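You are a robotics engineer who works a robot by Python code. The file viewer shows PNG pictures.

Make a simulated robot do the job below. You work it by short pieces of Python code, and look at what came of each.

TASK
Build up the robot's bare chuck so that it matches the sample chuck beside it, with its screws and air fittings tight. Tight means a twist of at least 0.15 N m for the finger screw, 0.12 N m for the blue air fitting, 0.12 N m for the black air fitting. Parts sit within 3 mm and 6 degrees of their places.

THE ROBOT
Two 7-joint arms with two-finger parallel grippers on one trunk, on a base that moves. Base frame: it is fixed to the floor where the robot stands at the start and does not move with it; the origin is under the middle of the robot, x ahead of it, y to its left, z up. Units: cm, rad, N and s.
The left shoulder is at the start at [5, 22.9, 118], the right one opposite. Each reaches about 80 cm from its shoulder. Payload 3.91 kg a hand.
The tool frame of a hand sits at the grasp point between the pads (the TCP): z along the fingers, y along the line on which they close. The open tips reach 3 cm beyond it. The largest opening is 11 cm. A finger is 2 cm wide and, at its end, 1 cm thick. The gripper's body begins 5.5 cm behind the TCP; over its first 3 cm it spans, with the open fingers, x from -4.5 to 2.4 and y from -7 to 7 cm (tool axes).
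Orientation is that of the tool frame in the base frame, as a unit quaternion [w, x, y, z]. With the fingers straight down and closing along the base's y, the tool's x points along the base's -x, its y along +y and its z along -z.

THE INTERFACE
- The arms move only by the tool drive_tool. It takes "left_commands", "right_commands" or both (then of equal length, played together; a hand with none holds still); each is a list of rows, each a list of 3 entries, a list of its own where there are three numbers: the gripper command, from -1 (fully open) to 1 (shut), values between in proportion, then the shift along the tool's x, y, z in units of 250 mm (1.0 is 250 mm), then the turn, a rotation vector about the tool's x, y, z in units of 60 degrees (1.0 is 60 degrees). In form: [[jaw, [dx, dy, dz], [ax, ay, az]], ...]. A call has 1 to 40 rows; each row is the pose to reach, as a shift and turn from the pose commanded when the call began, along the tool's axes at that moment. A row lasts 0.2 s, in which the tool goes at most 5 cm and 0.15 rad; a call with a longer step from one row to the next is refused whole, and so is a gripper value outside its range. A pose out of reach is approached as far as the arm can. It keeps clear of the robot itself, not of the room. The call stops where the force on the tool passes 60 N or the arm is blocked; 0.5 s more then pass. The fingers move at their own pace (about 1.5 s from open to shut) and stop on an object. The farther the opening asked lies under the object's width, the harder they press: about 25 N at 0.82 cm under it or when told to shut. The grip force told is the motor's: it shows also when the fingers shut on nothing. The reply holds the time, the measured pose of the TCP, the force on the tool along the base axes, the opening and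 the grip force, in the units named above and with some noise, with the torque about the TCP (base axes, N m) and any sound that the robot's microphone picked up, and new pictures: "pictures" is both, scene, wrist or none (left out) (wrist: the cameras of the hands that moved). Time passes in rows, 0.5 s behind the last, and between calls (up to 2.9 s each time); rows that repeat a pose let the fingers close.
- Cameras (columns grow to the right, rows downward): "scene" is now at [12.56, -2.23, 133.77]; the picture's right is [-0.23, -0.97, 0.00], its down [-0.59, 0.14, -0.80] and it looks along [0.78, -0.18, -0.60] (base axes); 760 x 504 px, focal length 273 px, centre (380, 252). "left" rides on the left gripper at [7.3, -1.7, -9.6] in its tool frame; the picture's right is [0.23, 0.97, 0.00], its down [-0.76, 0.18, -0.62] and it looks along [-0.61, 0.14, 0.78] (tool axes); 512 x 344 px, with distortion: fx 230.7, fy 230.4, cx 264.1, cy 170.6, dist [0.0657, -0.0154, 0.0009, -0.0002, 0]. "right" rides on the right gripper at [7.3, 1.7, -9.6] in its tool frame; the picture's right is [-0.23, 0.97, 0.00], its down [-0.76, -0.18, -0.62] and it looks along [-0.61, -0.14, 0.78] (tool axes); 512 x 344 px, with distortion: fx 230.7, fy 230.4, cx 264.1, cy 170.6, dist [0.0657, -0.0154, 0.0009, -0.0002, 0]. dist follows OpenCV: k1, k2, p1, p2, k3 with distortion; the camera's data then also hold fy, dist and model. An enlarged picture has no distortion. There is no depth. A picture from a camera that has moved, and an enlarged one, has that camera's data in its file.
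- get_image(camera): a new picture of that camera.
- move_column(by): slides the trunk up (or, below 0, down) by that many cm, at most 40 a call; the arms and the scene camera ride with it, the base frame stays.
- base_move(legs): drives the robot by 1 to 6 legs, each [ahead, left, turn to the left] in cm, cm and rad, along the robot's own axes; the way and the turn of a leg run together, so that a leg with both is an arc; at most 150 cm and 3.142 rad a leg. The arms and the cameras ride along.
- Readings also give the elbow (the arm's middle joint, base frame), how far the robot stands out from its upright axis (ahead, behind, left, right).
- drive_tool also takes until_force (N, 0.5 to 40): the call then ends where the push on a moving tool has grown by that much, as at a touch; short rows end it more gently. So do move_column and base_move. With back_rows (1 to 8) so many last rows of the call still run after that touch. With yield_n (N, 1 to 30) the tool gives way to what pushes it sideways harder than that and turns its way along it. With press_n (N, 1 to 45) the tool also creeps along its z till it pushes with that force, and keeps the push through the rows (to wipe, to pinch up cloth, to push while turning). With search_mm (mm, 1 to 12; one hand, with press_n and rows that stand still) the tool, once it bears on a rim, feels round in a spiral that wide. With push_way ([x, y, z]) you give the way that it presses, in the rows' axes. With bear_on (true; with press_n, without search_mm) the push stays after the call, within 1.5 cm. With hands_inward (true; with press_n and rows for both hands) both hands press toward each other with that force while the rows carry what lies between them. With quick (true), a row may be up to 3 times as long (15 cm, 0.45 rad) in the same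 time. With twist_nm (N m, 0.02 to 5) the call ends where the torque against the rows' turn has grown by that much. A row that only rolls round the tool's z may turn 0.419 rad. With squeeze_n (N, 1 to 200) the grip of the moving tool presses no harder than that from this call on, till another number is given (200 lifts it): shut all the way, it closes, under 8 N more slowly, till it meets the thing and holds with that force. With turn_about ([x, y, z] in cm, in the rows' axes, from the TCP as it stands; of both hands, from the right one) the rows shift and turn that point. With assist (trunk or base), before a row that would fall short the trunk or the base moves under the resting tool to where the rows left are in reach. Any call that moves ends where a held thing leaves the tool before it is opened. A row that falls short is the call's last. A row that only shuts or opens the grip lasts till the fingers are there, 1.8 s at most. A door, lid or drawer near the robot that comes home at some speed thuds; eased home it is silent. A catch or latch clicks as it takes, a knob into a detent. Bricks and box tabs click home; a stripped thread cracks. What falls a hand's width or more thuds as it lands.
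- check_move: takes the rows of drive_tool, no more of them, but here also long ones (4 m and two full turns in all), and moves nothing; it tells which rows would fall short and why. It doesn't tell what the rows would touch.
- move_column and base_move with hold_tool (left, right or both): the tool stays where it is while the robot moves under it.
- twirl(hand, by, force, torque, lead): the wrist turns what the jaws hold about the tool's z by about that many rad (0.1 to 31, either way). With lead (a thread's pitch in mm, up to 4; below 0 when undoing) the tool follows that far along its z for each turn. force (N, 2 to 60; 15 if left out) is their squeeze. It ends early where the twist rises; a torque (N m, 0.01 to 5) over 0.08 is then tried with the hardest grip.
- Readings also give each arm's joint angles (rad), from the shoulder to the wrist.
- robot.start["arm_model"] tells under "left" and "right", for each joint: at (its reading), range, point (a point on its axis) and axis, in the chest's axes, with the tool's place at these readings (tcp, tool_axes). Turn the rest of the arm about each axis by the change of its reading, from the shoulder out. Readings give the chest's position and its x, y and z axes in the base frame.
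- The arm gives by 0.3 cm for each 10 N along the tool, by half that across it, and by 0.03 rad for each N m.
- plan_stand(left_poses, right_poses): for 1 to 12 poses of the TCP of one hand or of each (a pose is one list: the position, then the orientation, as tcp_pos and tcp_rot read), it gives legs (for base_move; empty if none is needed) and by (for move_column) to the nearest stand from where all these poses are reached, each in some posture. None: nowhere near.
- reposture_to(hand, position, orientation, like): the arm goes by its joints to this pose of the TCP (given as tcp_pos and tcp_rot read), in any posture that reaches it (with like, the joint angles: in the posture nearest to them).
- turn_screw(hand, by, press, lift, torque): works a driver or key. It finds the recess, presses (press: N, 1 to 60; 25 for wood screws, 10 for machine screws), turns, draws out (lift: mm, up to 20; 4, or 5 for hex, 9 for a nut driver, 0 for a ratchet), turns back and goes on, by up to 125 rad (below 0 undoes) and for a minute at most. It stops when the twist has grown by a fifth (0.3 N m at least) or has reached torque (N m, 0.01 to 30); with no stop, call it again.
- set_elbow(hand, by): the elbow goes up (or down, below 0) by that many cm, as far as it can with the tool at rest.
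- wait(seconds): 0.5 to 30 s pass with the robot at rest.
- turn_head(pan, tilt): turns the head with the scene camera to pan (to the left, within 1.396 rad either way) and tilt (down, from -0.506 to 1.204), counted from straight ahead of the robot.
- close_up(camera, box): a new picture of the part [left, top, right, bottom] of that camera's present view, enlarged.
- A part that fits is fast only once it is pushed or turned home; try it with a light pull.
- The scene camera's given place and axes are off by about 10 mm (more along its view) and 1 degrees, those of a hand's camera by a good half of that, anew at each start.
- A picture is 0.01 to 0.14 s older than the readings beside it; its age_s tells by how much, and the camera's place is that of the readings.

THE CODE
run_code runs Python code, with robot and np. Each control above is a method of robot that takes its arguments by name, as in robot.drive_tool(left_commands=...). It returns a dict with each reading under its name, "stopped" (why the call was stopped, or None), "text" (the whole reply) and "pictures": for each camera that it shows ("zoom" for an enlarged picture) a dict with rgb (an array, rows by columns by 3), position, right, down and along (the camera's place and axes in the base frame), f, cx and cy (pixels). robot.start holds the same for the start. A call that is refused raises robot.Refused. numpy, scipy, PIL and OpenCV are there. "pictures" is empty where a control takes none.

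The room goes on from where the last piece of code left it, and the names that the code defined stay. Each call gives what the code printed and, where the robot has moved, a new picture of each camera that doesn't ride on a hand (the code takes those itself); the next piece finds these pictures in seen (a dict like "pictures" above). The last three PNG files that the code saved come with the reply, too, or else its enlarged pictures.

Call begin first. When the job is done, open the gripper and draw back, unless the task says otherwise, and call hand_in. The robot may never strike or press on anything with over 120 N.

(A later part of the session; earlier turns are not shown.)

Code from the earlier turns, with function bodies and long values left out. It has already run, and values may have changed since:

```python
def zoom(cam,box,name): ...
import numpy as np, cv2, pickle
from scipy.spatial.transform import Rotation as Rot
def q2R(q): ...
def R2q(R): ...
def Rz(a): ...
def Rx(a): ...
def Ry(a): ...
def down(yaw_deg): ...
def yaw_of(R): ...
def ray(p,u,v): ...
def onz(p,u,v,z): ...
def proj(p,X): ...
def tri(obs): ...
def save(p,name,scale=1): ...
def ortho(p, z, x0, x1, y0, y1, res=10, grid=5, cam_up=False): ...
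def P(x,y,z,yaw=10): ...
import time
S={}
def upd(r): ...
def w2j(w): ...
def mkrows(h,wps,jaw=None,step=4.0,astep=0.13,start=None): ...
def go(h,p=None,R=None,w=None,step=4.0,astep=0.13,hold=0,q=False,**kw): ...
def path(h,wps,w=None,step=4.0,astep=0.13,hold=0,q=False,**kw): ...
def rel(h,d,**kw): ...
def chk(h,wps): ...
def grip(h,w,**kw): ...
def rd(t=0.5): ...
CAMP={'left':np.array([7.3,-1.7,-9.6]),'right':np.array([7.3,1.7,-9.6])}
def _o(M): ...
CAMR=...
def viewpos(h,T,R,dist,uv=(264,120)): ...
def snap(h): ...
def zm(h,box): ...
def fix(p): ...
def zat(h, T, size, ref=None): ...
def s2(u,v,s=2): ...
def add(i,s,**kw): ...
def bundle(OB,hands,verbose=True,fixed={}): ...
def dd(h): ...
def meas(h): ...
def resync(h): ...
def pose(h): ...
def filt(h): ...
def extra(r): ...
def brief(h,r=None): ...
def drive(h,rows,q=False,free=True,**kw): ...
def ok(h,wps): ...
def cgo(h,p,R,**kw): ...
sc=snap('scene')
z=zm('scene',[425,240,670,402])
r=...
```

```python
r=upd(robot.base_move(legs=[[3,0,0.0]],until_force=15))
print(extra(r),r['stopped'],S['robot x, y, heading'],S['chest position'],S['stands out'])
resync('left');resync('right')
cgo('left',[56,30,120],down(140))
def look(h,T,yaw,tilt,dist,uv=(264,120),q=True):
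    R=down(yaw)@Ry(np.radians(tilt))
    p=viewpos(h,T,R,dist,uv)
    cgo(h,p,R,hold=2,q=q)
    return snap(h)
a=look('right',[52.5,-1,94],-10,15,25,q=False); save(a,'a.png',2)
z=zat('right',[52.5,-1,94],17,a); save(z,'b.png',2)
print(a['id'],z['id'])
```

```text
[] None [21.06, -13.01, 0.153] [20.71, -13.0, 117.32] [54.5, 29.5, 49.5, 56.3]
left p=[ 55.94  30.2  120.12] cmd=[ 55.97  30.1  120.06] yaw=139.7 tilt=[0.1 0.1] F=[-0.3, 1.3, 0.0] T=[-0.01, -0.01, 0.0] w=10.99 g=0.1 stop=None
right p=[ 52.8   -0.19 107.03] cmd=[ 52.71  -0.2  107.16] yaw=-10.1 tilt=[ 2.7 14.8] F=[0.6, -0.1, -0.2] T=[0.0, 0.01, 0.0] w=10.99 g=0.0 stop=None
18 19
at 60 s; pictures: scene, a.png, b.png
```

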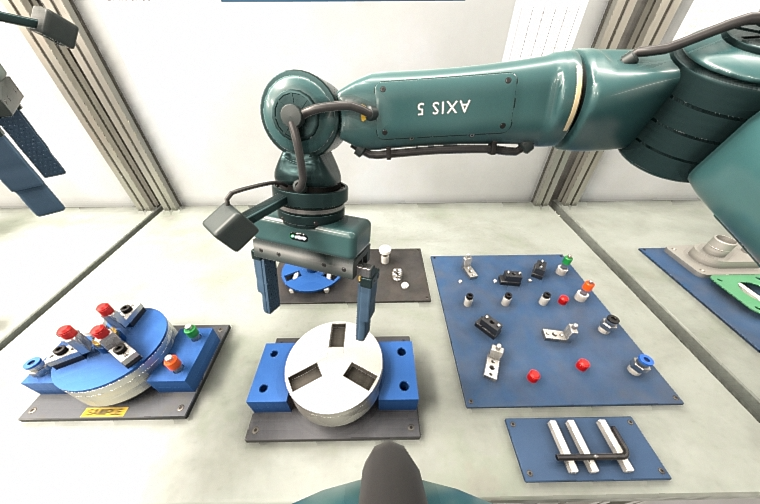

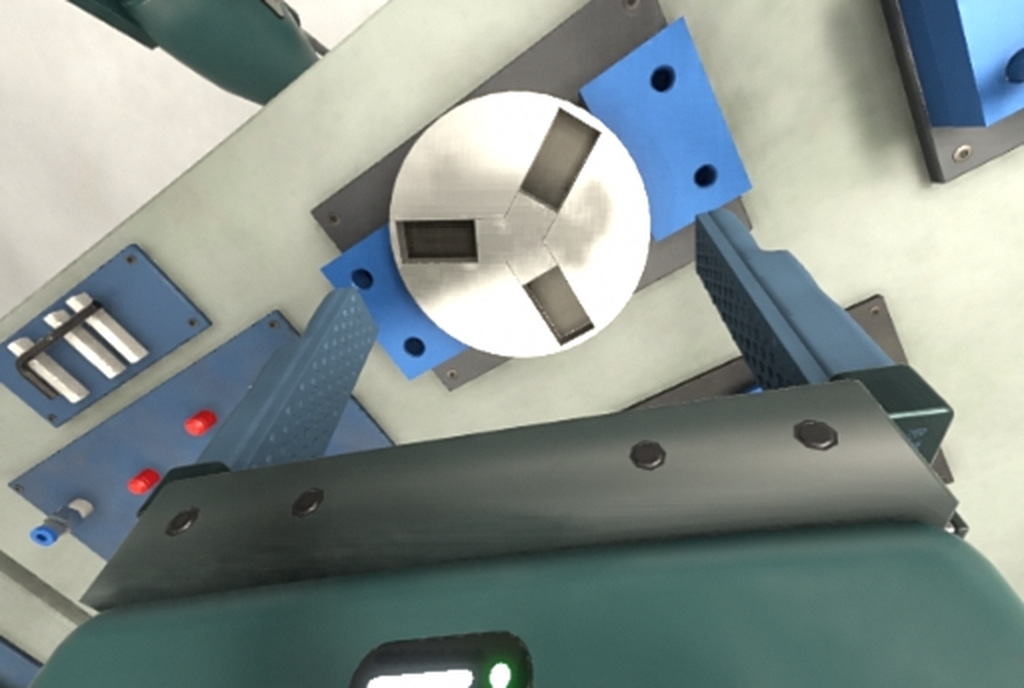

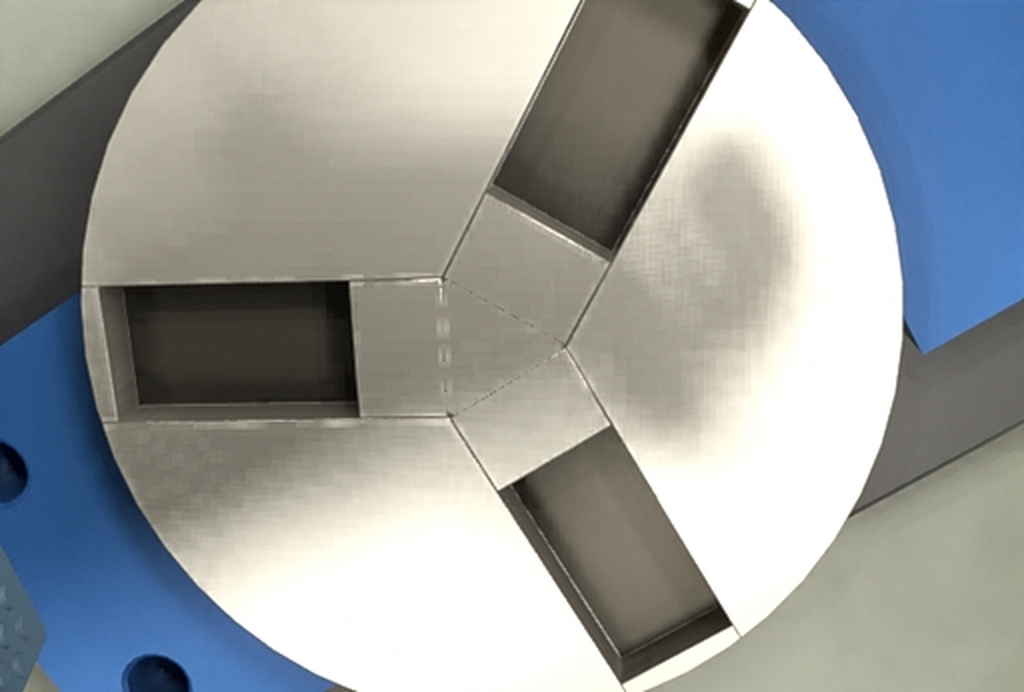

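```python
def tile(ims,ncol):
    ims=[i['rgb'] if isinstance(i,dict) else i for i in ims]
    H=max(i.shape[0] for i in ims);W=max(i.shape[1] for i in ims)
    nr=(len(ims)+ncol-1)//ncol
    out=np.zeros((nr*H,ncol*W,3),np.uint8)
    for k,i in enumerate(ims): out[k//ncol*H:k//ncol*H+i.shape[0],k%ncol*W:k%ncol*W+i.shape[1]]=i
    return out
t0=time.time();ims=[]
for (u,v) in [(333,218),(452,374),(662,78),(363,279),(962,152),(276,322)]:
    u/=2;v/=2
    ims.append(zm('right',[u-24,v-16,u+24,v+16]))
print(time.time()-t0,[ (i['f'],i['rgb'].shape) for i in ims])
save(tile(ims,3),'a.png')
```

```text
4.282661199569702 [(2500.0, (346, 512, 3)), (2473.2, (346, 512, 3)), (2514.6, (346, 512, 3)), (2493.8, (346, 512, 3)), (2550.2, (346, 512, 3)), (2518.6, (346, 512, 3))]
at 60 s; pictures: a.png
```

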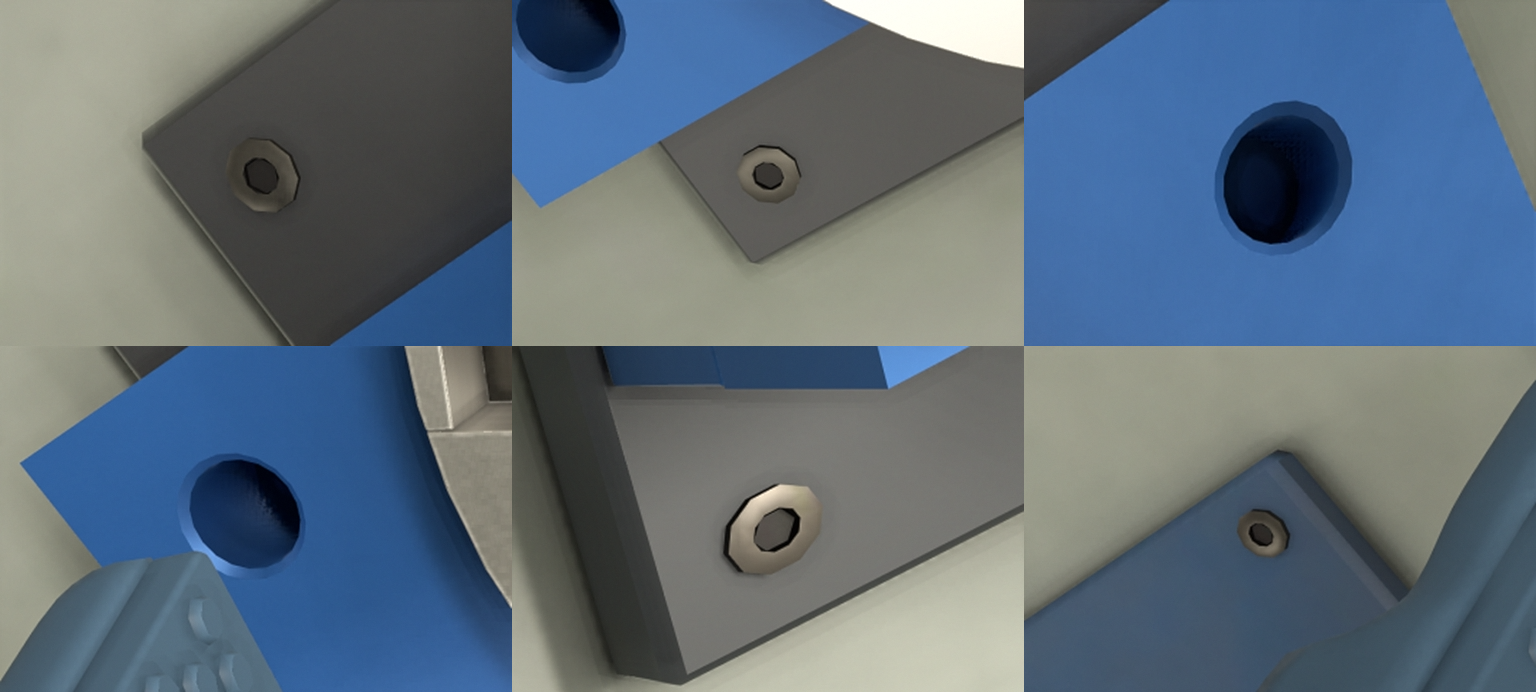

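```python
lib5=r'''
from scipy import ndimage as ndi
from scipy.optimize import least_squares
def rect(p,c,half,res):
    n=int(2*half*res); g=(np.arange(n)-(n-1)/2)/res
    X,Y=np.meshgrid(c[0]-g,c[1]-g,indexing='ij')
    uv=proj(p,np.stack([X.ravel(),Y.ravel(),np.full(X.size,c[2])],1)).astype(np.float32)
    H,W=p['rgb'].shape[:2]
    valid=((uv[:,0]>1)&(uv[:,0]<W-2)&(uv[:,1]>1)&(uv[:,1]<H-2)).reshape(n,n)
    im=cv2.remap(np.ascontiguousarray(p['rgb']),uv[:,0].reshape(n,n),uv[:,1].reshape(n,n),cv2.INTER_CUBIC,borderMode=cv2.BORDER_REPLICATE)
    return im,valid,n
def fcircle(p,c,r,search=0.3,pol=0,res=None,rtol=0.12,fixr=False,arc=None,chan=None):
    """circle of radius r in the level plane through c. pol=+1: darker inside; -1: brighter inside"""
    c=np.array(c,float)
    if res is None: res=min(250,45/r)
    half=r*1.3+search
    im,valid,n=rect(p,c,half,res)
    f=np.sqrt(im.astype(np.float32)+4)*16
    if chan is not None: f=chan(im.astype(np.float32))[...,None]
    f=cv2.GaussianBlur(f,(0,0),1.2).reshape(n,n,-1)
    gy,gx=np.gradient(f,axis=(0,1))
    th=np.linspace(0,2*np.pi,72,endpoint=False)
    if arc is not None:  # world angle centre, half width (deg); image dir = -world
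        wa=np.degrees(np.arctan2(-np.cos(th),-np.sin(th)))
        th=th[np.abs((wa-arc[0]+180)%360-180)<=arc[1]]
    rp=r*res;m=int(search*res);c0=(n-1)/2
    acc=np.zeros((2*m+1,2*m+1),np.float32)
    def rad(t):
        g=gx*np.cos(t)+gy*np.sin(t); tg=-gx*np.sin(t)+gy*np.cos(t)
        a=np.linalg.norm(g,axis=2) if pol==0 else np.maximum(pol*g.mean(2),0)*np.sqrt(g.shape[2])
        return np.maximum(a-0.7*np.linalg.norm(tg,axis=2),0)*valid
    G=[rad(t) for t in th]
    k=max(1,int(rp*rtol*0.5))
    for t,g in zip(th,G):
        g=cv2.GaussianBlur(np.sqrt(g).astype(np.float32),(0,0),k*0.6+0.5)
        x=int(round(c0+rp*np.cos(t)));y=int(round(c0+rp*np.sin(t)))
        acc+=g[y-m:y+m+1,x-m:x+m+1]
    iy,ix=np.unravel_index(acc.argmax(),acc.shape)
    cx,cy,rr=c0+ix-m,c0+iy-m,rp
    for it in range(2):
        pts=[];ws=[]
        ds=np.arange(-rp*rtol-1,rp*rtol+1.01,0.25)/(1+it)
        for t,g in zip(th,G):
            v=ndi.map_coordinates(g,[cy+(rr+ds)*np.sin(t),cx+(rr+ds)*np.cos(t)],order=1)
            j=v.argmax()
            if 0<j<len(ds)-1 and v[j]>0.6:
                lo=v>0.7*v[j]; a=j;b=j
                while a>0 and lo[a-1]:a-=1
                while b<len(ds)-1 and lo[b+1]:b+=1
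                d=np.sum(ds[a:b+1]*(v[a:b+1]-0.7*v[j]))/np.sum(v[a:b+1]-0.7*v[j])
                pts.append((cx+(rr+d)*np.cos(t),cy+(rr+d)*np.sin(t)))
        pts=np.array(pts)
        if len(pts)<10: return None
        fr=lambda x:np.hypot(pts[:,0]-x[0],pts[:,1]-x[1])-(rp if fixr else x[2])
        s=least_squares(fr,[cx,cy,rr],loss='cauchy',f_scale=max(0.5,0.015*rp))
        cx,cy,rr=s.x
        if fixr: rr=rp
    e=np.abs(fr(s.x)); inl=(e<max(1.0,0.04*rp)).sum()/len(th)
    X=np.array([c[0]-(cy-c0)/res,c[1]-(cx-c0)/res,c[2]])
    vis=im.copy()
    for q_ in pts: cv2.circle(vis,(int(round(q_[0])),int(round(q_[1]))),0,(0,255,0),-1)
    cv2.drawMarker(vis,(int(round(cx)),int(round(cy))),(255,0,0),0,8)
    return dict(X=X,r=rr/res,inl=inl,uv=proj(p,X)[0],vis=vis,pts=np.stack([c[0]-(pts[:,1]-c0)/res,c[1]-(pts[:,0]-c0)/res,np.full(len(pts),c[2])],1)[e<max(1.0,0.04*rp)])
def tile(ims,ncol,size=None):
    ims=[i['rgb'] if isinstance(i,dict) else i for i in ims]
    if size: ims=[cv2.resize(i,(size,size*i.shape[0]//i.shape[1]),interpolation=cv2.INTER_AREA if i.shape[1]>size else cv2.INTER_CUBIC) for i in ims]
    H=max(i.shape[0] for i in ims);W=max(i.shape[1] for i in ims)
    nr=(len(ims)+ncol-1)//ncol
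    out=np.zeros((nr*H,ncol*W,3),np.uint8)
    for k,i in enumerate(ims): out[k//ncol*H:k//ncol*H+i.shape[0],k%ncol*W:k%ncol*W+i.shape[1]]=i
    return out
'''
open('lib.py','a').write(lib5); exec(lib5)
vs=[]
for p,(u,v),z,r,pol in [(ims[0],(260,175),89.5,0.17,1),(ims[1],(256,175),89.5,0.17,1),(ims[2],(260,178),92.7,0.6,0),(ims[3],(241,168),92.7,0.6,0),(ims[4],(265,183),89.5,0.17,1),(ims[5],(239,186),89.2,0.12,1)]:
    c=onz(p,u,v,z);t0=time.time()
    f=fcircle(p,c+[0.1,0.1,0],r,0.4,pol,rtol=0.2); print(c,f['X'],f['r'],f['inl'],time.time()-t0); vs.append(f['vis'])
save(tile(vs,3,300),'a.png')
sc2=seen['scene']
for nm,uv,z in [('B1',(253,435),89.5),('B4',(415,433),89.5),('K1',(521,475),89.2),('K4',(662,474),89.2),('K3',(626,421),89.2),('K2',(510,422),89.2),('M1',(469,402),89.2),('M4',(674,400),89.2),('M2',(435,258),89.2),('M3',(568,257),89.2),('C4',(427,299),89.2),('C3',(423,251),89.2),('S4',(182,412),89.5),('S1',(33,412),89.5),('S3',(222,329),89.5)]:
    print(nm,onz(sc2,*uv,z))
```

```text
[ 47.728 -12.176  89.5  ] [ 47.738 -12.175  89.5  ] 0.20242844360337 0.8472222222222222 1.1770339012145996
[ 60.183 -10.189  89.5  ] [ 60.191 -10.198  89.5  ] 0.20195793477460489 0.9027777777777778 0.9276332855224609
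[48.344  7.665 92.7  ] [48.329  7.696 92.7  ] 0.5533295855679008 0.7222222222222222 0.31386232376098633
[ 51.349 -10.922  92.7  ] [ 51.366 -10.891  92.7  ] 0.6016026600036896 1.0 0.2972068786621094
[58.037 21.624 89.5  ] [58.049 21.644 89.5  ] 0.1867087158248644 0.4861111111111111 0.9326982498168945
[ 52.314 -20.139  89.2  ] [ 52.331 -20.19   89.2  ] 0.15527189177450665 0.8888888888888888 0.7121086120605469
B1 [42.865  7.917 89.5  ]
B4 [ 46.478 -13.868  89.5  ]
K1 [ 44.02  -27.239  89.2  ]
K4 [ 46.827 -44.724  89.2  ]
K3 [ 52.641 -43.404  89.2  ]
K2 [ 49.988 -27.104  89.2  ]
M1 [ 51.833 -21.615  89.2  ]
M4 [ 56.825 -52.     89.2  ]
M2 [ 83.943 -16.58   89.2  ]
M3 [ 89.226 -48.268  89.2  ]
C4 [ 70.846 -14.974  89.2  ]
C3 [ 86.142 -13.644  89.2  ]
S4 [43.977 19.479 89.5  ]
S1 [40.689 40.704 89.5  ]
S3 [57.683 22.    89.5  ]
at 60 s; pictures: a.png
```

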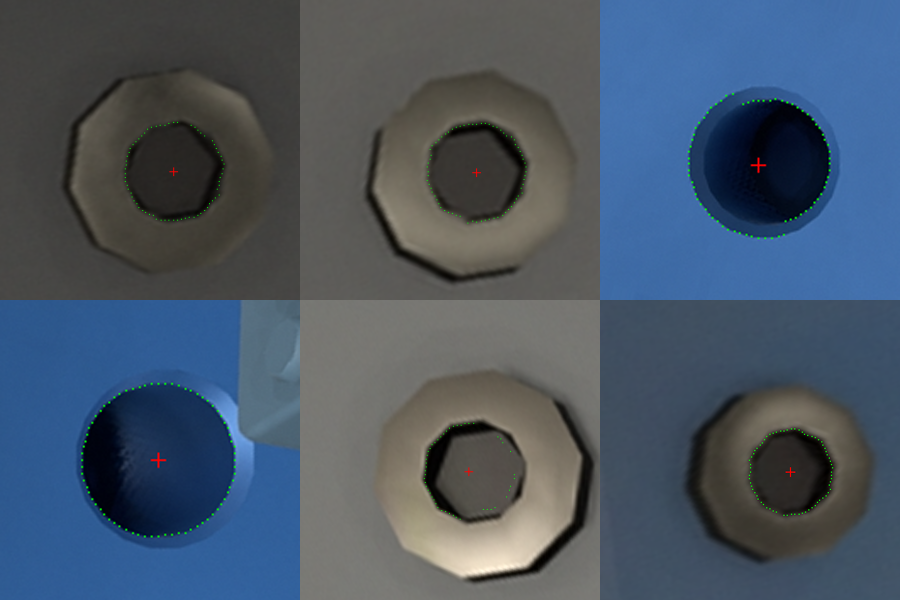

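```python
LM={'B1':[43.6,8.6,89.5],'B4':[47.2,-12.9,89.5],'B3':[59.9,-10.8,89.5],'B2':[56.5,10.3,89.5],
'K1':[44.5,-26.3,89.2],'K4':[47.3,-43.6,89.2],'K3':[53.1,-42.4,89.2],'K2':[50.4,-25.8,89.2],
'M1':[52.1,-20.8,89.2],'M4':[57,-50.8,89.2],'M2':[83.3,-16.1,89.2],'M3':[88.3,-46.8,89.2],
'C4':[70.6,-14.3,89.2],'C3':[85.3,-12.5,89.2],'C1':[65.6,16.7,89.2],'C2':[80.2,19,89.2],
'S4':[44.8,20.3,89.5],'S1':[41.6,41.2,89.5],'S3':[57.8,22.3,89.5],'S2':[54.7,43.2,89.5]}
LM={k:np.array(v,float) for k,v in LM.items()}
def lr(k): return 0.205 if k[0] in 'BS' else 0.155
MASK={}
m=np.zeros((344,512),np.uint8)
for poly in ([(330,285),(358,286),(382,335),(332,455),(190,470)],[(693,212),(730,205),(762,243),(792,250),(868,363),(760,392),(693,270)],[(0,688),(80,590),(140,480),(200,462),(330,452),(760,388),(870,362),(955,395),(975,530),(1024,580),(1024,688)]):
    cv2.fillPoly(m,[np.array(poly)//2],1)
MASK['right']=cv2.dilate(m,np.ones((11,11),np.uint8))
m=np.zeros((344,512),np.uint8)
for poly in ([(210,146),(240,150),(242,190),(160,315),(20,275),(130,185),(170,178)],[(522,211),(548,216),(590,268),(665,378),(555,372),(502,248)],[(0,270),(75,283),(160,312),(555,368),(680,378),(768,490),(768,516),(0,516)]):
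    cv2.fillPoly(m,[(np.array(poly)/1.5).astype(int)],1)
MASK['left']=cv2.dilate(m,np.ones((11,11),np.uint8))
VIEWS=[]
def lmzooms(a,w=64,maxn=9,maxd=50,names=None):
    h=a['hand'];out={};cand=[]
    for k,X in LM.items():
        if names is not None and k not in names: continue
        d=X-a['position'];zz=d@a['along']
        if zz<5 or np.linalg.norm(d)>maxd or zz/np.linalg.norm(d)<0.55 or -d[2]/np.linalg.norm(d)<0.45: continue
        u,v=proj(a,X)[0]
        if not(8<u<503 and 8<v<335) or MASK[h][int(v),int(u)]: continue
        cand.append((np.linalg.norm(d),k,u,v))
    for _,k,u,v in sorted(cand)[:maxn]:
        hh=w*344/512
        l=np.clip(u-w/2,0,512-w);t=np.clip(v-hh/2,0,344-hh)
        out[k]=zm(h,[l,t,l+w,t+hh])
    V=dict(hand=h,a=a,z=out,cmd=pose(h),meas=meas(h),obs={},joints=S[h+'_joint angles'],chest=S['chest position']); VIEWS.append(V)
    return V
t0=time.time()
for T,yw,tl,ds in [([52,-1,92],0,15,32),([52,-1,92],-90,10,30),([54,-3,92],-175,10,32),([55,-22,90],-175,20,33),([55,-28,90],-90,15,33),([54,-30,90],0,25,33)]:
    try:
        a=look('right',T,yw,tl,ds,uv=(264,110))
    except Exception as e: print(T,e); continue
    V=lmzooms(a); print(T,yw,list(V['z']),time.time()-t0)
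save(tile([V['a'] for V in VIEWS],3),'a.png')
```

```text
[52, -1, 92] 0 ['B1', 'B4', 'B3', 'S3', 'M1', 'K2', 'K1'] 6.338339567184448
[52, -1, 92] -90 ['B1', 'B3', 'B4'] 11.214366436004639
[54, -3, 92] -175 ['B3', 'B2', 'B4', 'M1', 'B1', 'C1', 'K2', 'K1', 'S3'] 19.54627013206482
[55, -22, 90] -175 ['M1', 'K2', 'K1', 'B3', 'B4', 'K3', 'K4', 'M4', 'B2'] 27.42388916015625
[55, -28, 90] -90 ['M1', 'K2', 'K1', 'K3'] 33.01222038269043
[54, -30, 90] 0 ['K2', 'M1', 'K1', 'B4', 'K3', 'B3', 'K4', 'M4'] 41.19200944900513
at 75 s; pictures: scene, a.png
```

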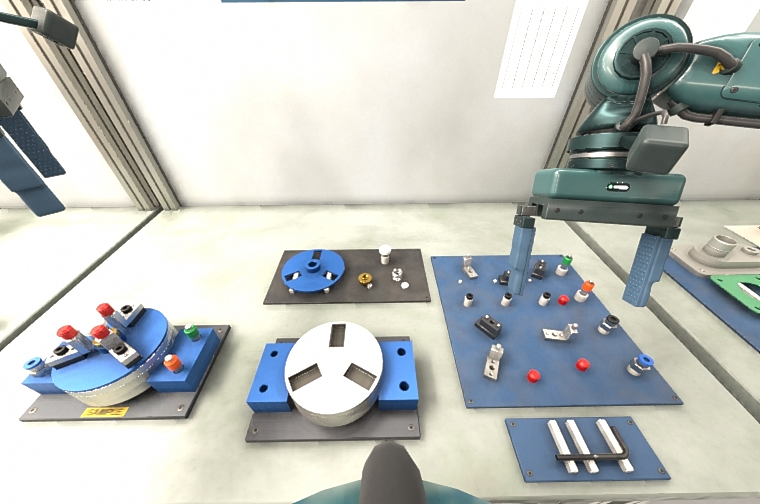

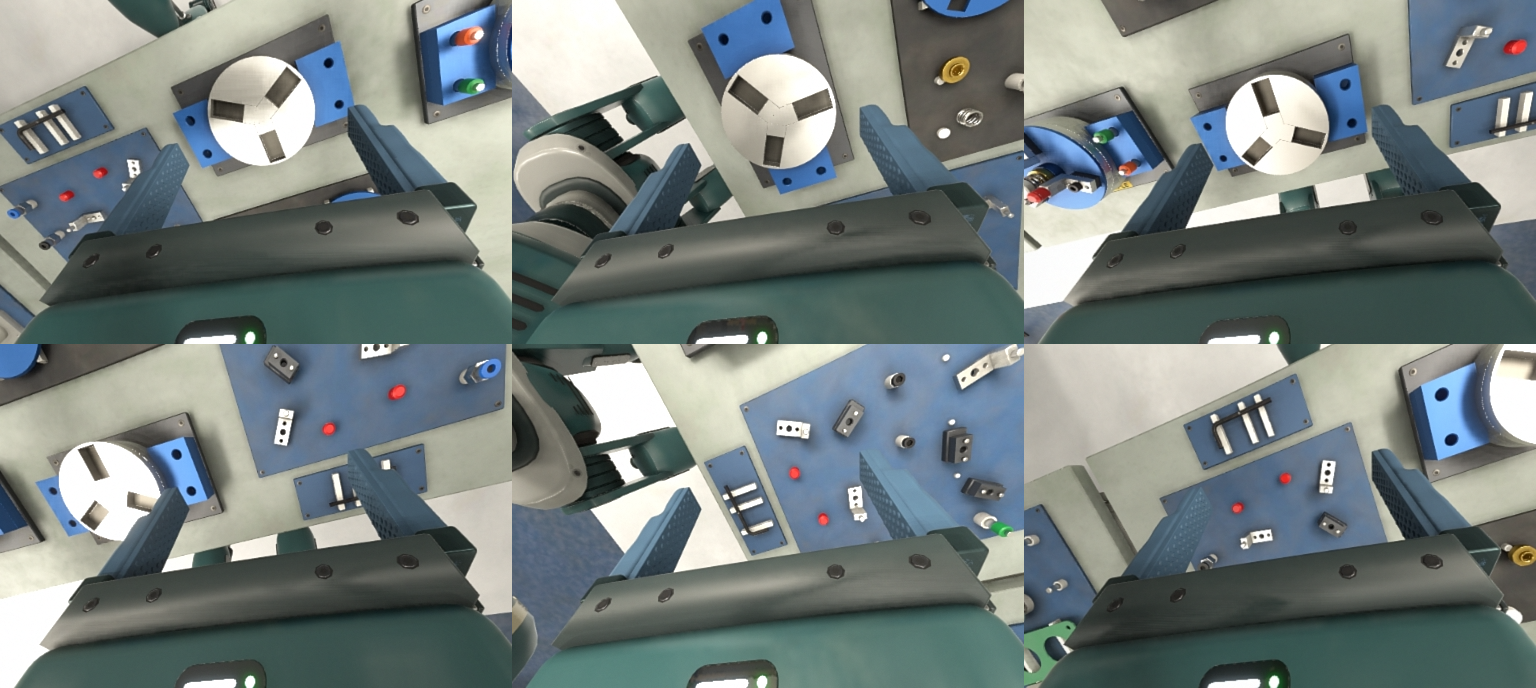

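```python
def fscrew(p,X,r,search):
    res=60
    im,valid,n=rect(p,X,search+2.5*r,res)
    f=im.astype(np.float32); ch=np.log(f[...,0]+5)
    k=int(2.2*r*res); yy,xx=np.mgrid[-k:k+1,-k:k+1]; rr=np.hypot(xx,yy)/res/r; an=np.arctan2(yy,xx)
    inner=(rr<0.95)&(rr>0.3); I=cv2.filter2D(ch,-1,(inner/inner.sum()).astype(np.float32))
    sc=[]
    for q_ in range(6):
        mk=(rr>1.1)&(rr<1.8)&(((an+np.pi)//(np.pi/3))%6==q_)
        sc.append(cv2.filter2D(ch,-1,(mk/mk.sum()).astype(np.float32))-I)
    sc=np.min(sc,0)*cv2.erode(valid.astype(np.uint8),np.ones((k,k),np.uint8))
    sc[:k]=0;sc[-k:]=0;sc[:,:k]=0;sc[:,-k:]=0
    iy,ix=np.unravel_index(sc.argmax(),sc.shape);c0=(n-1)/2
    if sc.max()<0.04: return None
    c=np.array([X[0]-(iy-c0)/res,X[1]-(ix-c0)/res,X[2]])
    o=fcircle(p,c,r,0.06,1,res=170,rtol=0.2)
    if o is not None: o['sc']=sc.max()
    return o
def detect(V,search):
    V['obs']={};vs=[]
    for k,p in V['z'].items():
        o=fscrew(p,LM[k],lr(k),search)
        good=o is not None and o['inl']>0.6 and abs(o['r']/lr(k)-1)<0.2
        if good: V['obs'][k]=o['uv']
        im=cv2.resize(o['vis'],(110,110)) if o is not None else np.zeros((110,110,3),np.uint8)
        cv2.putText(im,k+('' if good else ' X'),(2,12),0,0.45,(255,255,0),1); vs.append(im)
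        if good: V.setdefault('X',{})[k]=o['X']
    return vs
vs=[]
for V in VIEWS:
    vs+=detect(V,2.0); print({k:(V['X'][k]-LM[k])[:2].round(1).tolist() for k in V['obs']})
save(tile(vs,10),'a.png')
```

```text
{'B1': [1.0, -0.7], 'B4': [0.7, 0.7], 'B3': [0.5, 0.6], 'S3': [0.4, -0.6], 'M1': [0.4, 0.5], 'K2': [-0.1, 0.4], 'K1': [0.7, 0.1]}
{'B1': [0.8, -0.9], 'B3': [0.3, 0.3], 'B4': [0.5, 0.5]}
{'B3': [0.2, 0.4], 'B2': [0.4, -0.6], 'B4': [0.4, 0.5], 'M1': [0.1, 0.2], 'B1': [0.8, -0.9], 'C1': [0.1, -0.3], 'K2': [-0.4, -0.1], 'K1': [0.4, -0.5], 'S3': [0.1, -1.1]}
{'M1': [0.2, -0.6], 'K2': [-0.3, -0.8], 'K1': [0.5, -1.1], 'B3': [0.2, -0.4], 'B4': [0.5, -0.3], 'K3': [-0.5, 0.2], 'K4': [0.1, 0.6], 'M4': [-0.1, 0.5], 'B2': [0.4, -1.7]}
{'M1': [0.4, -0.7], 'K2': [-0.1, -1.0], 'K1': [0.8, -1.3], 'K3': [-0.3, 0.0]}
{'K2': [0.0, -1.1], 'M1': [0.5, -0.9], 'K1': [0.8, -1.4], 'B4': [0.7, -0.5], 'K3': [-0.2, 0.0], 'B3': [0.6, -0.5], 'K4': [0.6, 0.4], 'M4': [0.2, 0.5]}
at 75 s; pictures: a.png
```

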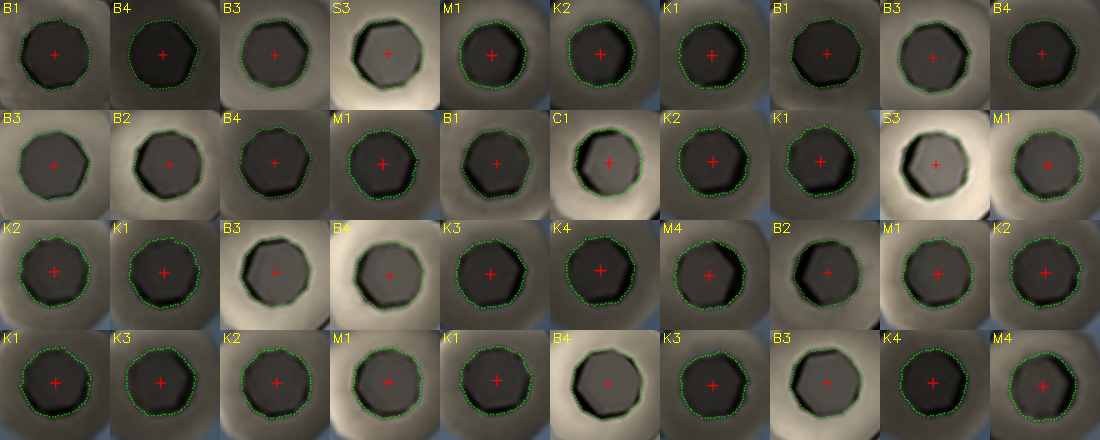

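```python
lib6=r'''
HE={h:(CAMP[h].copy(),CAMR[h].copy()) for h in('left','right')}
def fix(p):
    h=p['hand']
    if h=='scene': return p
    pt,Rt=p['tcp']
    p['position']=pt+Rt@HE[h][0]; p['right'],p['down'],p['along']=(Rt@HE[h][1]).T
    return p
def setpose(V,pt,Rt):
    V['true']=(pt,Rt)
    for p in [V['a']]+list(V['z'].values())+V.get('more',[]): p['tcp']=(pt,Rt); fix(p)
def rv(a): return Rot.from_rotvec(a).as_matrix()
def nuv(p,uv): return np.array([(uv[0]-p['cx'])/p['f'],(uv[1]-p['cy'])/p['f']])
def sfm(VS,hands,st=0.07,sr=0.003,so=0.008,fixlm=False,pr=True):
    cnt={}
    for V in VS:
        for k in V['obs']: cnt[k]=cnt.get(k,0)+1
    names=[] if fixlm else sorted(cnt)
    nh=len(hands);nv=len(VS)
    def unpack(x):
        he=dict(HE)
        for j,h in enumerate(hands): he[h]=(CAMP[h]+x[6*j:6*j+3],CAMR[h]@rv(x[6*j+3:6*j+6]))
        d=x[6*nh:6*nh+6*nv].reshape(-1,6)
        X=dict(LM);X.update(zip(names,x[6*nh+6*nv:].reshape(-1,3)))
        return he,d,X
    ob=[(list(V['obs']),np.array([nuv(V['z'][k],V['obs'][k]) for k in V['obs']])) for V in VS]
    def res(x,split=False):
        he,d,X=unpack(x);out=[]
        for V,dv,(ks,n) in zip(VS,d,ob):
            if not ks: out.append(np.zeros(0)); continue
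            pt=V['cmd'][0]+dv[:3];Rt=rv(dv[3:])@V['cmd'][1]
            c=pt+Rt@he[V['hand']][0];M=Rt@he[V['hand']][1]
            Y=(np.array([X[k] for k in ks])-c)@M
            out.append(((Y[:,:2]/Y[:,2:]-n)*Y[:,2:]).ravel()/so)
        if split: return out
        pri=[(d[:,:3]/st).ravel(),(d[:,3:]/sr).ravel()]
        for j in range(nh): pri+=[x[6*j:6*j+3]/0.8,x[6*j+3:6*j+6]/0.015]
        for g in 'BSKMC':
            ks=[k for k in names if k[0]==g and k[1:].isdigit()]
            if ks:
                z=np.array([X[k][2] for k in ks]); pri+=[(z-z.mean())/0.01,[(z.mean()-89.3)/3]]
        return np.concatenate(out+pri)
    x0=np.concatenate([np.concatenate([HE[h][0]-CAMP[h],Rot.from_matrix(CAMR[h].T@HE[h][1]).as_rotvec()]) for h in hands]+[np.zeros(6*nv)]+[LM[k] for k in names])
    s=least_squares(res,x0,x_scale='jac')
    s=least_squares(res,s.x,loss='soft_l1',f_scale=2.5,x_scale='jac')
    he,d,X=unpack(s.x);HE.update(he);LM.update({k:v.copy() for k,v in X.items()})
    sd=np.sqrt(np.diag(np.linalg.pinv(s.jac.T@s.jac)))
    es=res(s.x,True)
    for V,dv,e in zip(VS,d,es):
        setpose(V,V['cmd'][0]+dv[:3],rv(dv[3:])@V['cmd'][1])
        if pr: print(V['hand'][0],V['cmd'][0].round(0),'%5.0f'%yaw_of(V['cmd'][1]),'n',len(e)//2,'d mm',(dv[:3]*10).round(2),'deg',np.degrees(dv[3:]).round(2),'max mm %.2f'%(np.abs(e).max()*so*10 if len(e) else 0),'meas',((V['meas'][0]-V['cmd'][0])*10).round(1))
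    print('rms mm',np.sqrt(np.mean(np.concatenate(es)**2))*so*10)
    for j,h in enumerate(hands): print(h,s.x[6*j:6*j+3],np.degrees(s.x[6*j+3:6*j+6]),'sd',sd[6*j:6*j+3],np.degrees(sd[6*j+3:6*j+6]))
'''
open('lib.py','a').write(lib6); exec(lib6)
LM0={k:v.copy() for k,v in LM.items()}
sfm(VIEWS,['right'])
for k in LM: print(k,LM[k])
```

```text
r [ 52.   0. 112.]     0 n 7 d mm [ 0.13 -0.47 -0.52] deg [ 0.   -0.07  0.08] max mm 0.05 meas [0.2 0.5 0.3]
r [ 53.   0. 110.]   -90 n 3 d mm [-0.11  0.16 -0.39] deg [ 0.09  0.03 -0.14] max mm 0.04 meas [-0.4 -0.8  0.7]
r [ 56.  -4. 112.]  -175 n 9 d mm [0.15 0.25 0.77] deg [ 0.1   0.09 -0.18] max mm 0.04 meas [-0.   1.1  0.2]
r [ 53. -23. 111.]  -175 n 9 d mm [-0.6  -0.3   0.58] deg [-0.1   0.06  0.1 ] max mm 0.03 meas [-1.1 -0.5  1.2]
r [ 56. -28. 111.]   -90 n 4 d mm [ 0.56  0.27 -0.23] deg [ 0.08 -0.09 -0.01] max mm 0.03 meas [0.5 0.6 0.7]
r [ 58. -29. 111.]     0 n 8 d mm [-0.14  0.06 -0.13] deg [-0.03  0.06  0.13] max mm 0.05 meas [-0.6  0.7 -0.5]
rms mm 0.020321971123515647
right [ 0.35   0.47  -0.793] [ 0.065 -0.546 -0.542] sd [0.121 0.042 0.355] [0.089 0.099 0.161]
B1 [44.053  8.066 89.06 ]
B4 [ 47.456 -12.837  89.063]
B3 [ 60.471 -10.712  89.061]
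B2 [57.066 10.188 89.062]
K1 [ 44.708 -27.664  88.667]
K4 [ 47.343 -43.841  88.669]
K3 [ 52.668 -42.968  88.669]
K2 [ 50.03  -26.793  88.672]
M1 [ 52.286 -21.361  88.669]
M4 [ 57.168 -51.354  88.669]
M2 [ 83.3 -16.1  89.2]
M3 [ 88.3 -46.8  89.2]
C4 [ 70.6 -14.3  89.2]
C3 [ 85.3 -12.5  89.2]
C1 [66.145 16.932 89.3  ]
C2 [80.2 19.  89.2]
S4 [44.8 20.3 89.5]
S1 [41.6 41.2 89.5]
S3 [58.122 22.308 89.054]
S2 [54.7 43.2 89.5]
at 75 s; pictures: none, as the robot has not moved
```

```python
for k in ['M2','M3','C4','C3','C2','C1']: LM[k][2]=88.67
for k in ['S1','S2','S4']: LM[k][2]=89.06
LM['M2']=LM['M1']+Rz(np.radians(9.25))@[30.4,0,0];LM['M3']=LM['M4']+Rz(np.radians(9.25))@[30.4,0,0]
t0=time.time();n0=len(VIEWS)
for T,yw,tl,ds in [([72,-33,89],0,20,40),([73,-32,89],-170,10,36),([72,-18,89],-150,10,34),([66,-14,89],-30,15,26),([53,-8,92],-130,0,22),([52,-28,89],-180,0,22)]:
    try:
        a=look('right',T,yw,tl,ds,uv=(264,100))
    except Exception as e: print(T,e); continue
    V=lmzooms(a,maxn=8); detect(V,1.5); print(T,yw,list(V['z']),list(V['obs']),time.time()-t0)
cgo('right',[55,-40,115],down(-90),q=True)
save(tile([V['a'] for V in VIEWS[n0:]],3),'a.png')
```

```text
[72, -33, 89] 0 ['C4', 'M3', 'M4'] ['C4', 'M4'] 5.333765268325806
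[73, -32, 89] -170 ['M2', 'C4', 'M1'] ['C4', 'M1'] 13.093194007873535
[72, -18, 89] -150 ['M2', 'C4', 'B3', 'B2'] ['C4', 'B3', 'B2'] 18.857276439666748
[66, -14, 89] -30 ['B3', 'C4', 'M1', 'K2', 'K1', 'K3', 'M4'] ['B3', 'C4', 'M1', 'K2', 'K1', 'K3', 'M4'] 29.968563556671143
[53, -8, 92] -130 ['B3', 'B4', 'B1', 'M1', 'K2'] ['B3', 'B4', 'B1', 'M1', 'K2'] 38.38603591918945
[52, -28, 89] -180 ['K2', 'M1', 'K3', 'K1', 'K4', 'B3', 'B1'] ['K2', 'M1', 'K3', 'K1', 'K4', 'B3'] 47.029327154159546
at 95 s; pictures: scene, a.png
```

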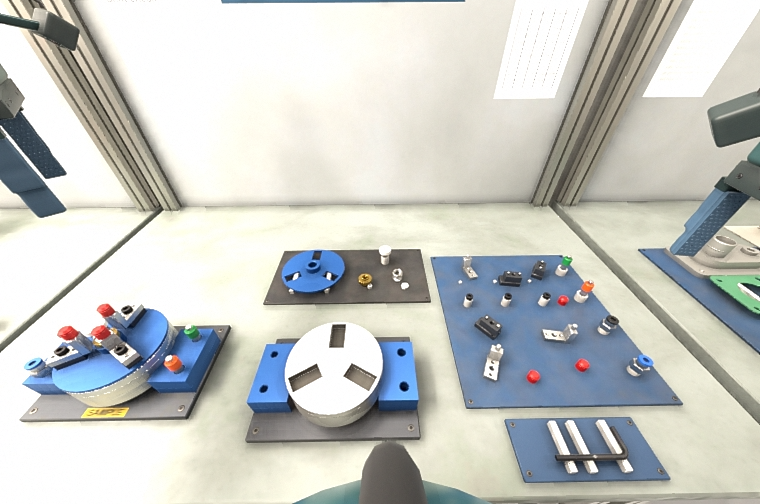

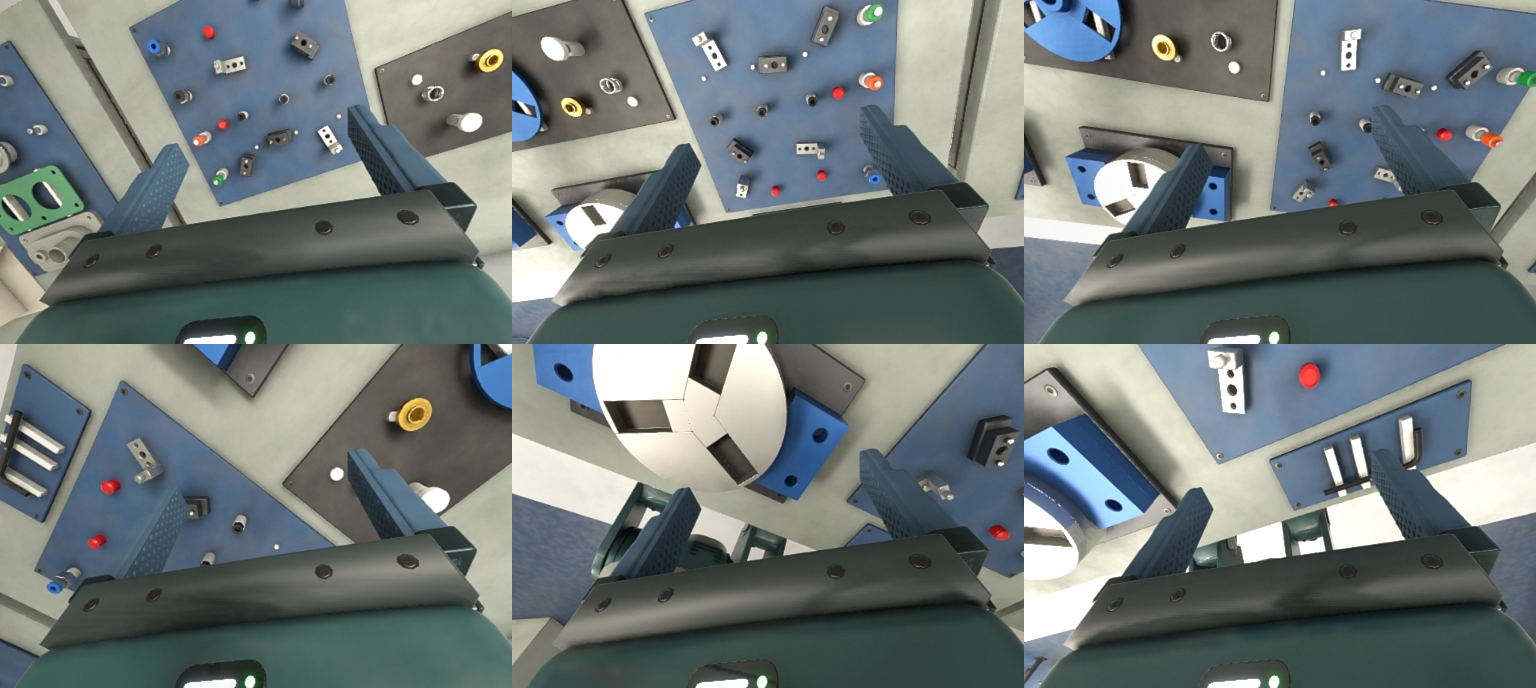

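```python
t0=time.time();n0=len(VIEWS)
for T,yw,tl,ds in [([52,22,92],170,10,36),([52,0,92],180,10,32),([72,3,89],170,10,34),([68,2,89],90,10,32),([70,2,89],20,20,36),([53,0,92],20,15,25),([52,20,92],20,20,36),([53,5,92],100,0,24)]:
    try:
        a=look('left',T,yw,tl,ds,uv=(264,100))
    except Exception as e: print(T,e); continue
    V=lmzooms(a,maxn=8); detect(V,1.8); print(T,yw,list(V['z']),list(V['obs']),time.time()-t0)
save(tile([V['a'] for V in VIEWS[n0:]],3),'a.png')
```

```text
[52, 22, 92] 170 ['S3', 'B2', 'S4', 'S2'] ['S3', 'B2', 'S4', 'S2'] 6.544809103012085
[52, 0, 92] 180 ['B2', 'B3', 'B1', 'B4', 'M1', 'K2', 'K1'] ['B2', 'B3', 'B1', 'B4', 'M1', 'K2', 'K1'] 15.601511240005493
[72, 3, 89] 170 ['C2', 'C1', 'C4', 'M2', 'B2', 'S3', 'B4'] ['C2', 'C1', 'C4', 'B2', 'S3'] 23.689766883850098
[68, 2, 89] 90 ['B2', 'C1', 'C2', 'B1', 'S3'] ['B2', 'C1', 'C2', 'S3'] 30.66386103630066
[70, 2, 89] 20 ['C4', 'B2', 'C1', 'M2', 'C2', 'S3'] ['C4', 'B2', 'C1', 'C2', 'S3'] 38.04714369773865
[53, 0, 92] 20 ['B1', 'B2', 'S4'] ['B1', 'B2', 'S4'] 42.847957372665405
[52, 20, 92] 20 ['S3', 'B2', 'S4', 'C1', 'S1', 'B3'] ['S3', 'B2', 'S4', 'C1', 'S1', 'B3'] 50.378636837005615
[53, 5, 92] 100 ['B2', 'B1', 'S3', 'S4'] ['B2', 'B1', 'S3', 'S4'] 57.41794991493225
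at 112 s; pictures: scene, a.png
```

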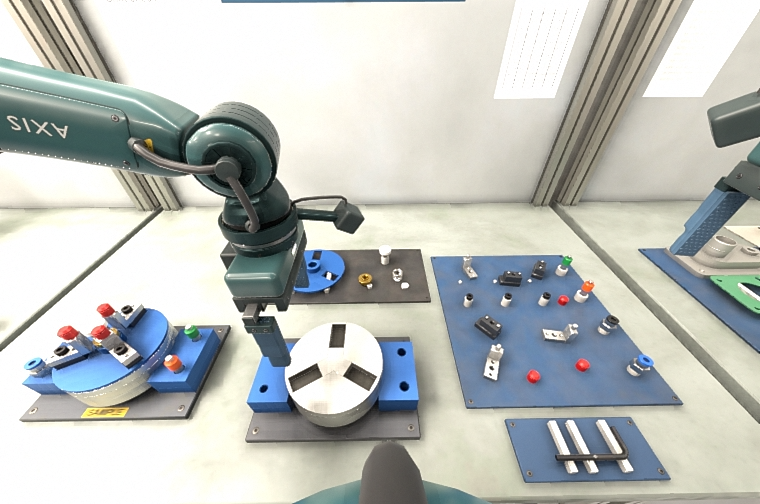

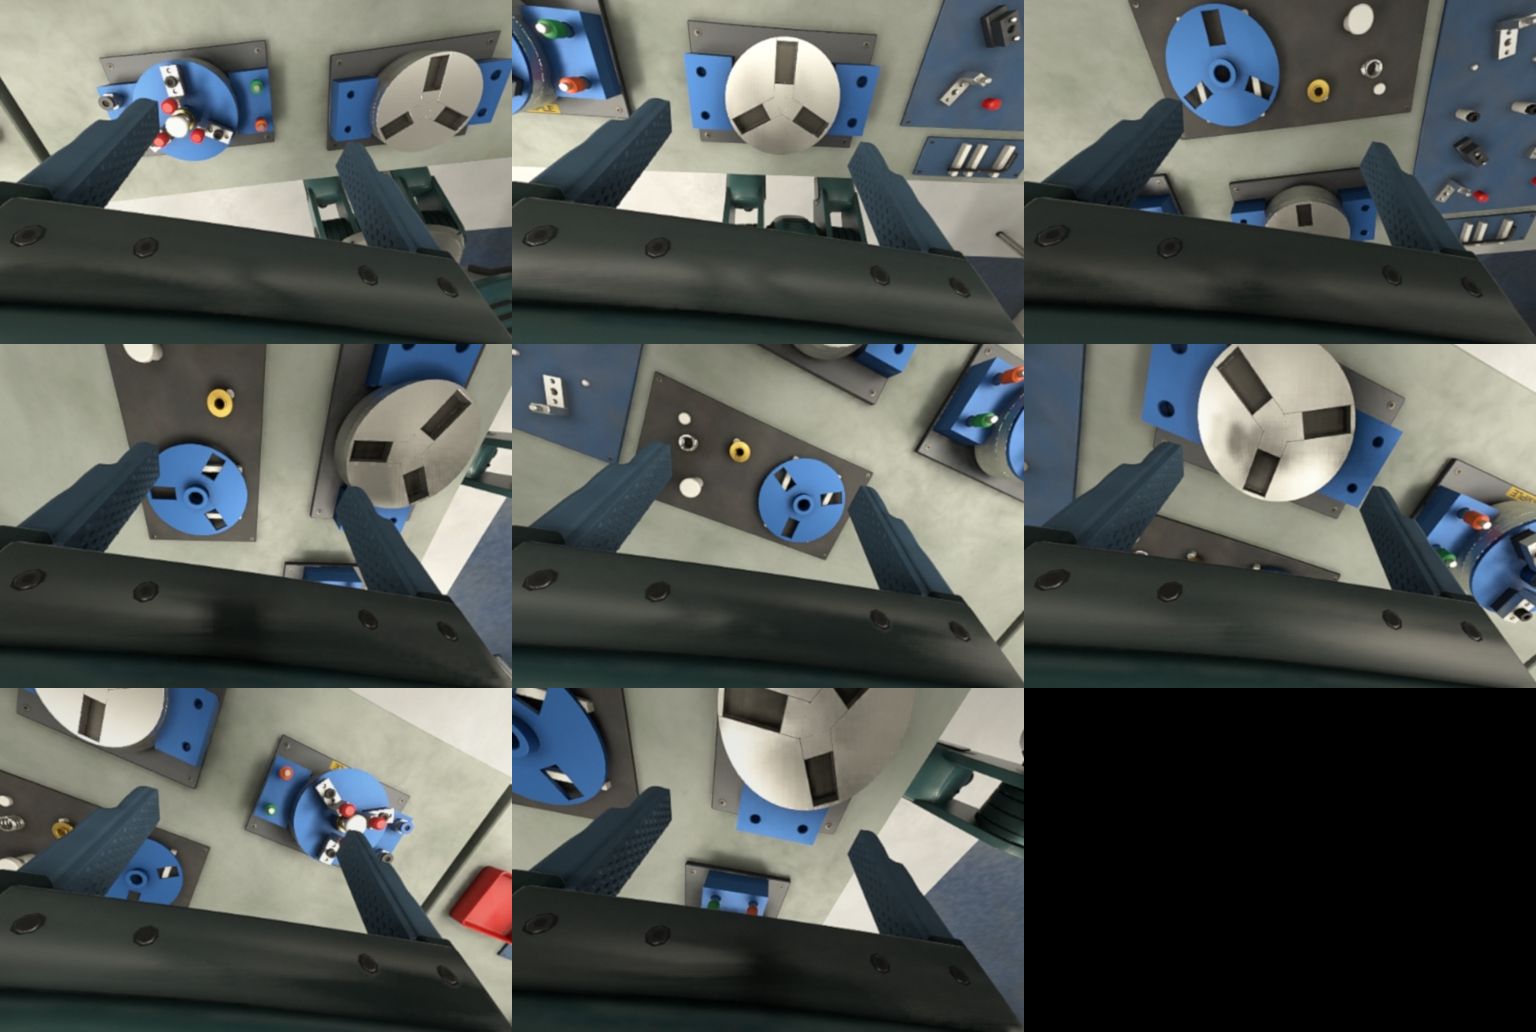

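```python
LM['M2']=LM['M1']+Rz(np.radians(9.25))@[32.4,0,0];LM['M3']=LM['M4']+Rz(np.radians(9.25))@[32.4,0,0]
for V in VIEWS:
    for k in('M2','M3'):
        if k in V['z']:
            o=fscrew(V['z'][k],LM[k],lr(k),2.0)
            if o is not None:
                print(k,o['X'],o['inl'],o['r'])
                if o['inl']>0.6: V['obs'][k]=o['uv']
t0=time.time()
sfm(VIEWS,['right','left']); print(time.time()-t0)
for k in LM: print(k,LM[k])
for a_,b_ in ['B1 B4'.split(),'B4 B3'.split(),'M1 M4'.split(),'M1 M2'.split(),'C1 C4'.split(),'C1 C2'.split(),'S1 S4'.split()]:
    d=LM[a_]-LM[b_];print(a_,b_,np.linalg.norm(d),np.degrees(np.arctan2(d[1],d[0]))%90)
```

```text
M3 [ 89.423 -45.846  88.669] 0.7777777777777778 0.16351521360805749
M2 [ 83.939 -15.993  88.669] 0.9861111111111112 0.16442455993151772
M2 [ 84.506 -16.679  88.669] 0.9861111111111112 0.16452063748408302
r [ 52.   0. 112.]     0 n 7 d mm [ 0.01 -0.15 -0.11] deg [ 0.09 -0.13  0.19] max mm 0.04 meas [0.2 0.5 0.3]
r [ 53.   0. 110.]   -90 n 3 d mm [-0.44  0.16  0.05] deg [ 0.13  0.09 -0.08] max mm 0.04 meas [-0.4 -0.8  0.7]
r [ 56.  -4. 112.]  -175 n 9 d mm [-0.66  0.96  1.15] deg [ 0.11  0.15 -0.08] max mm 0.04 meas [-0.   1.1  0.2]
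r [ 53. -23. 111.]  -175 n 9 d mm [-1.19  0.29  0.66] deg [-0.11  0.13  0.2 ] max mm 0.05 meas [-1.1 -0.5  1.2]
r [ 56. -28. 111.]   -90 n 4 d mm [ 0.44  0.26 -0.15] deg [ 0.05 -0.09  0.08] max mm 0.04 meas [0.5 0.6 0.7]
r [ 58. -29. 111.]     0 n 8 d mm [ 0.27  0.3  -0.13] deg [ 0.04 -0.01  0.22] max mm 0.07 meas [-0.6  0.7 -0.5]
r [ 75. -31. 117.]    -0 n 3 d mm [-0.67 -0.44 -0.48] deg [-0.18  0.17 -0.18] max mm 0.01 meas [-2.9 -1.6 -0.6]
r [ 75. -33. 113.]  -170 n 3 d mm [ 1.23 -0.28 -0.1 ] deg [-0.09 -0.17 -0.13] max mm 0.04 meas [0.5 0.2 0.6]
r [ 73. -19. 112.]  -150 n 3 d mm [-0.78 -0.21 -0.27] deg [-0.22  0.1  -0.13] max mm 0.02 meas [-1.5 -1.3  0.4]
r [ 68. -15. 104.]   -30 n 7 d mm [0.01 0.93 0.04] deg [-0.09  0.06  0.04] max mm 0.04 meas [-0.   1.  -0.8]
r [ 53.  -8. 103.]  -130 n 5 d mm [-0.09  0.14 -0.9 ] deg [ 0.12 -0.08 -0.05] max mm 0.03 meas [ 0.9  0.9 -1. ]
r [ 53. -28. 100.]  -180 n 6 d mm [ 0.03 -0.84  0.35] deg [-0.02  0.01 -0.04] max mm 0.04 meas [ 0.4 -0.4  0.3]
l [ 54.  23. 117.]   170 n 4 d mm [ 0.15 -0.54  0.14] deg [-0.15 -0.02  0.16] max mm 0.02 meas [-0.1 -0.6  0.4]
l [ 53.   1. 113.]  -180 n 7 d mm [ 0.3  -0.49 -0.33] deg [-0.03  0.04 -0.02] max mm 0.06 meas [-0.2 -0.4 -0.3]
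l [ 73.   4. 111.]   170 n 5 d mm [ 0.34 -0.27 -1.28] deg [ 0.03 -0.19 -0.02] max mm 0.04 meas [ 1.  -0.6 -1.9]
l [ 69.   1. 110.]    90 n 4 d mm [ 0.64  0.34 -0.02] deg [ 0.06  0.04 -0.18] max mm 0.04 meas [-0.2 -0.3  0.4]
l [ 73.   2. 113.]    20 n 6 d mm [-0.14  0.45  0.25] deg [-0.14  0.09  0.15] max mm 0.03 meas [0.2 1.6 1. ]
l [ 55.   0. 106.]    20 n 3 d mm [ 0.47 -0.66  0.54] deg [-0.01 -0.1  -0.11] max mm 0.04 meas [-0.1 -1.5  1. ]
l [ 55.  20. 116.]    20 n 6 d mm [ 0.07 -0.22  0.01] deg [-0.15 -0.06  0.04] max mm 0.02 meas [ 1.8 -0.   0.1]
l [ 54.   4. 105.]   100 n 4 d mm [-0.07  0.36  0.51] deg [0.12 0.17 0.06] max mm 0.03 meas [0.6 0.5 0.4]
rms mm 0.019738857145385716
right [ 0.367  0.501 -0.758] [ 0.131 -0.593 -0.55 ] sd [0.05  0.033 0.176] [0.063 0.065 0.08 ]
left [-0.257  0.612  0.302] [ 0.128 -0.141  0.1  ] sd [0.052 0.038 0.177] [0.077 0.079 0.087]
1.4995121955871582
B1 [43.977  8.142 89.017]
B4 [ 47.418 -12.783  89.019]
B3 [ 60.443 -10.638  89.017]
B2 [57.    10.288 89.017]
K1 [ 44.69  -27.624  88.616]
K4 [ 47.353 -43.806  88.617]
K3 [ 52.68  -42.926  88.616]
K2 [ 50.017 -26.745  88.62 ]
M1 [ 52.265 -21.308  88.618]
M4 [ 57.195 -51.305  88.618]
M2 [ 84.249 -16.068  88.621]
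M3 [ 89.128 -46.006  88.619]
C4 [ 71.429 -14.518  88.623]
C3 [ 85.3  -12.5   88.67]
C1 [66.163 17.481 88.622]
C2 [81.378 19.991 88.625]
S4 [45.015 20.283 89.015]
S1 [41.564 41.212 89.017]
S3 [58.046 22.431 89.019]
S2 [54.596 43.379 89.017]
B1 B4 21.20551689387588 9.34074895941562
B4 B3 13.199893567349227 9.350600040300861
M1 M4 30.39942562142915 9.332478368236892
M1 M2 32.40977075108594 9.304218344088923
C1 C4 32.42879140709133 9.345220390117419
C1 C2 15.421399710134185 9.36942917961943
S1 S4 21.211319700037862 9.36408976438878
at 112 s; pictures: none, as the robot has not moved
```

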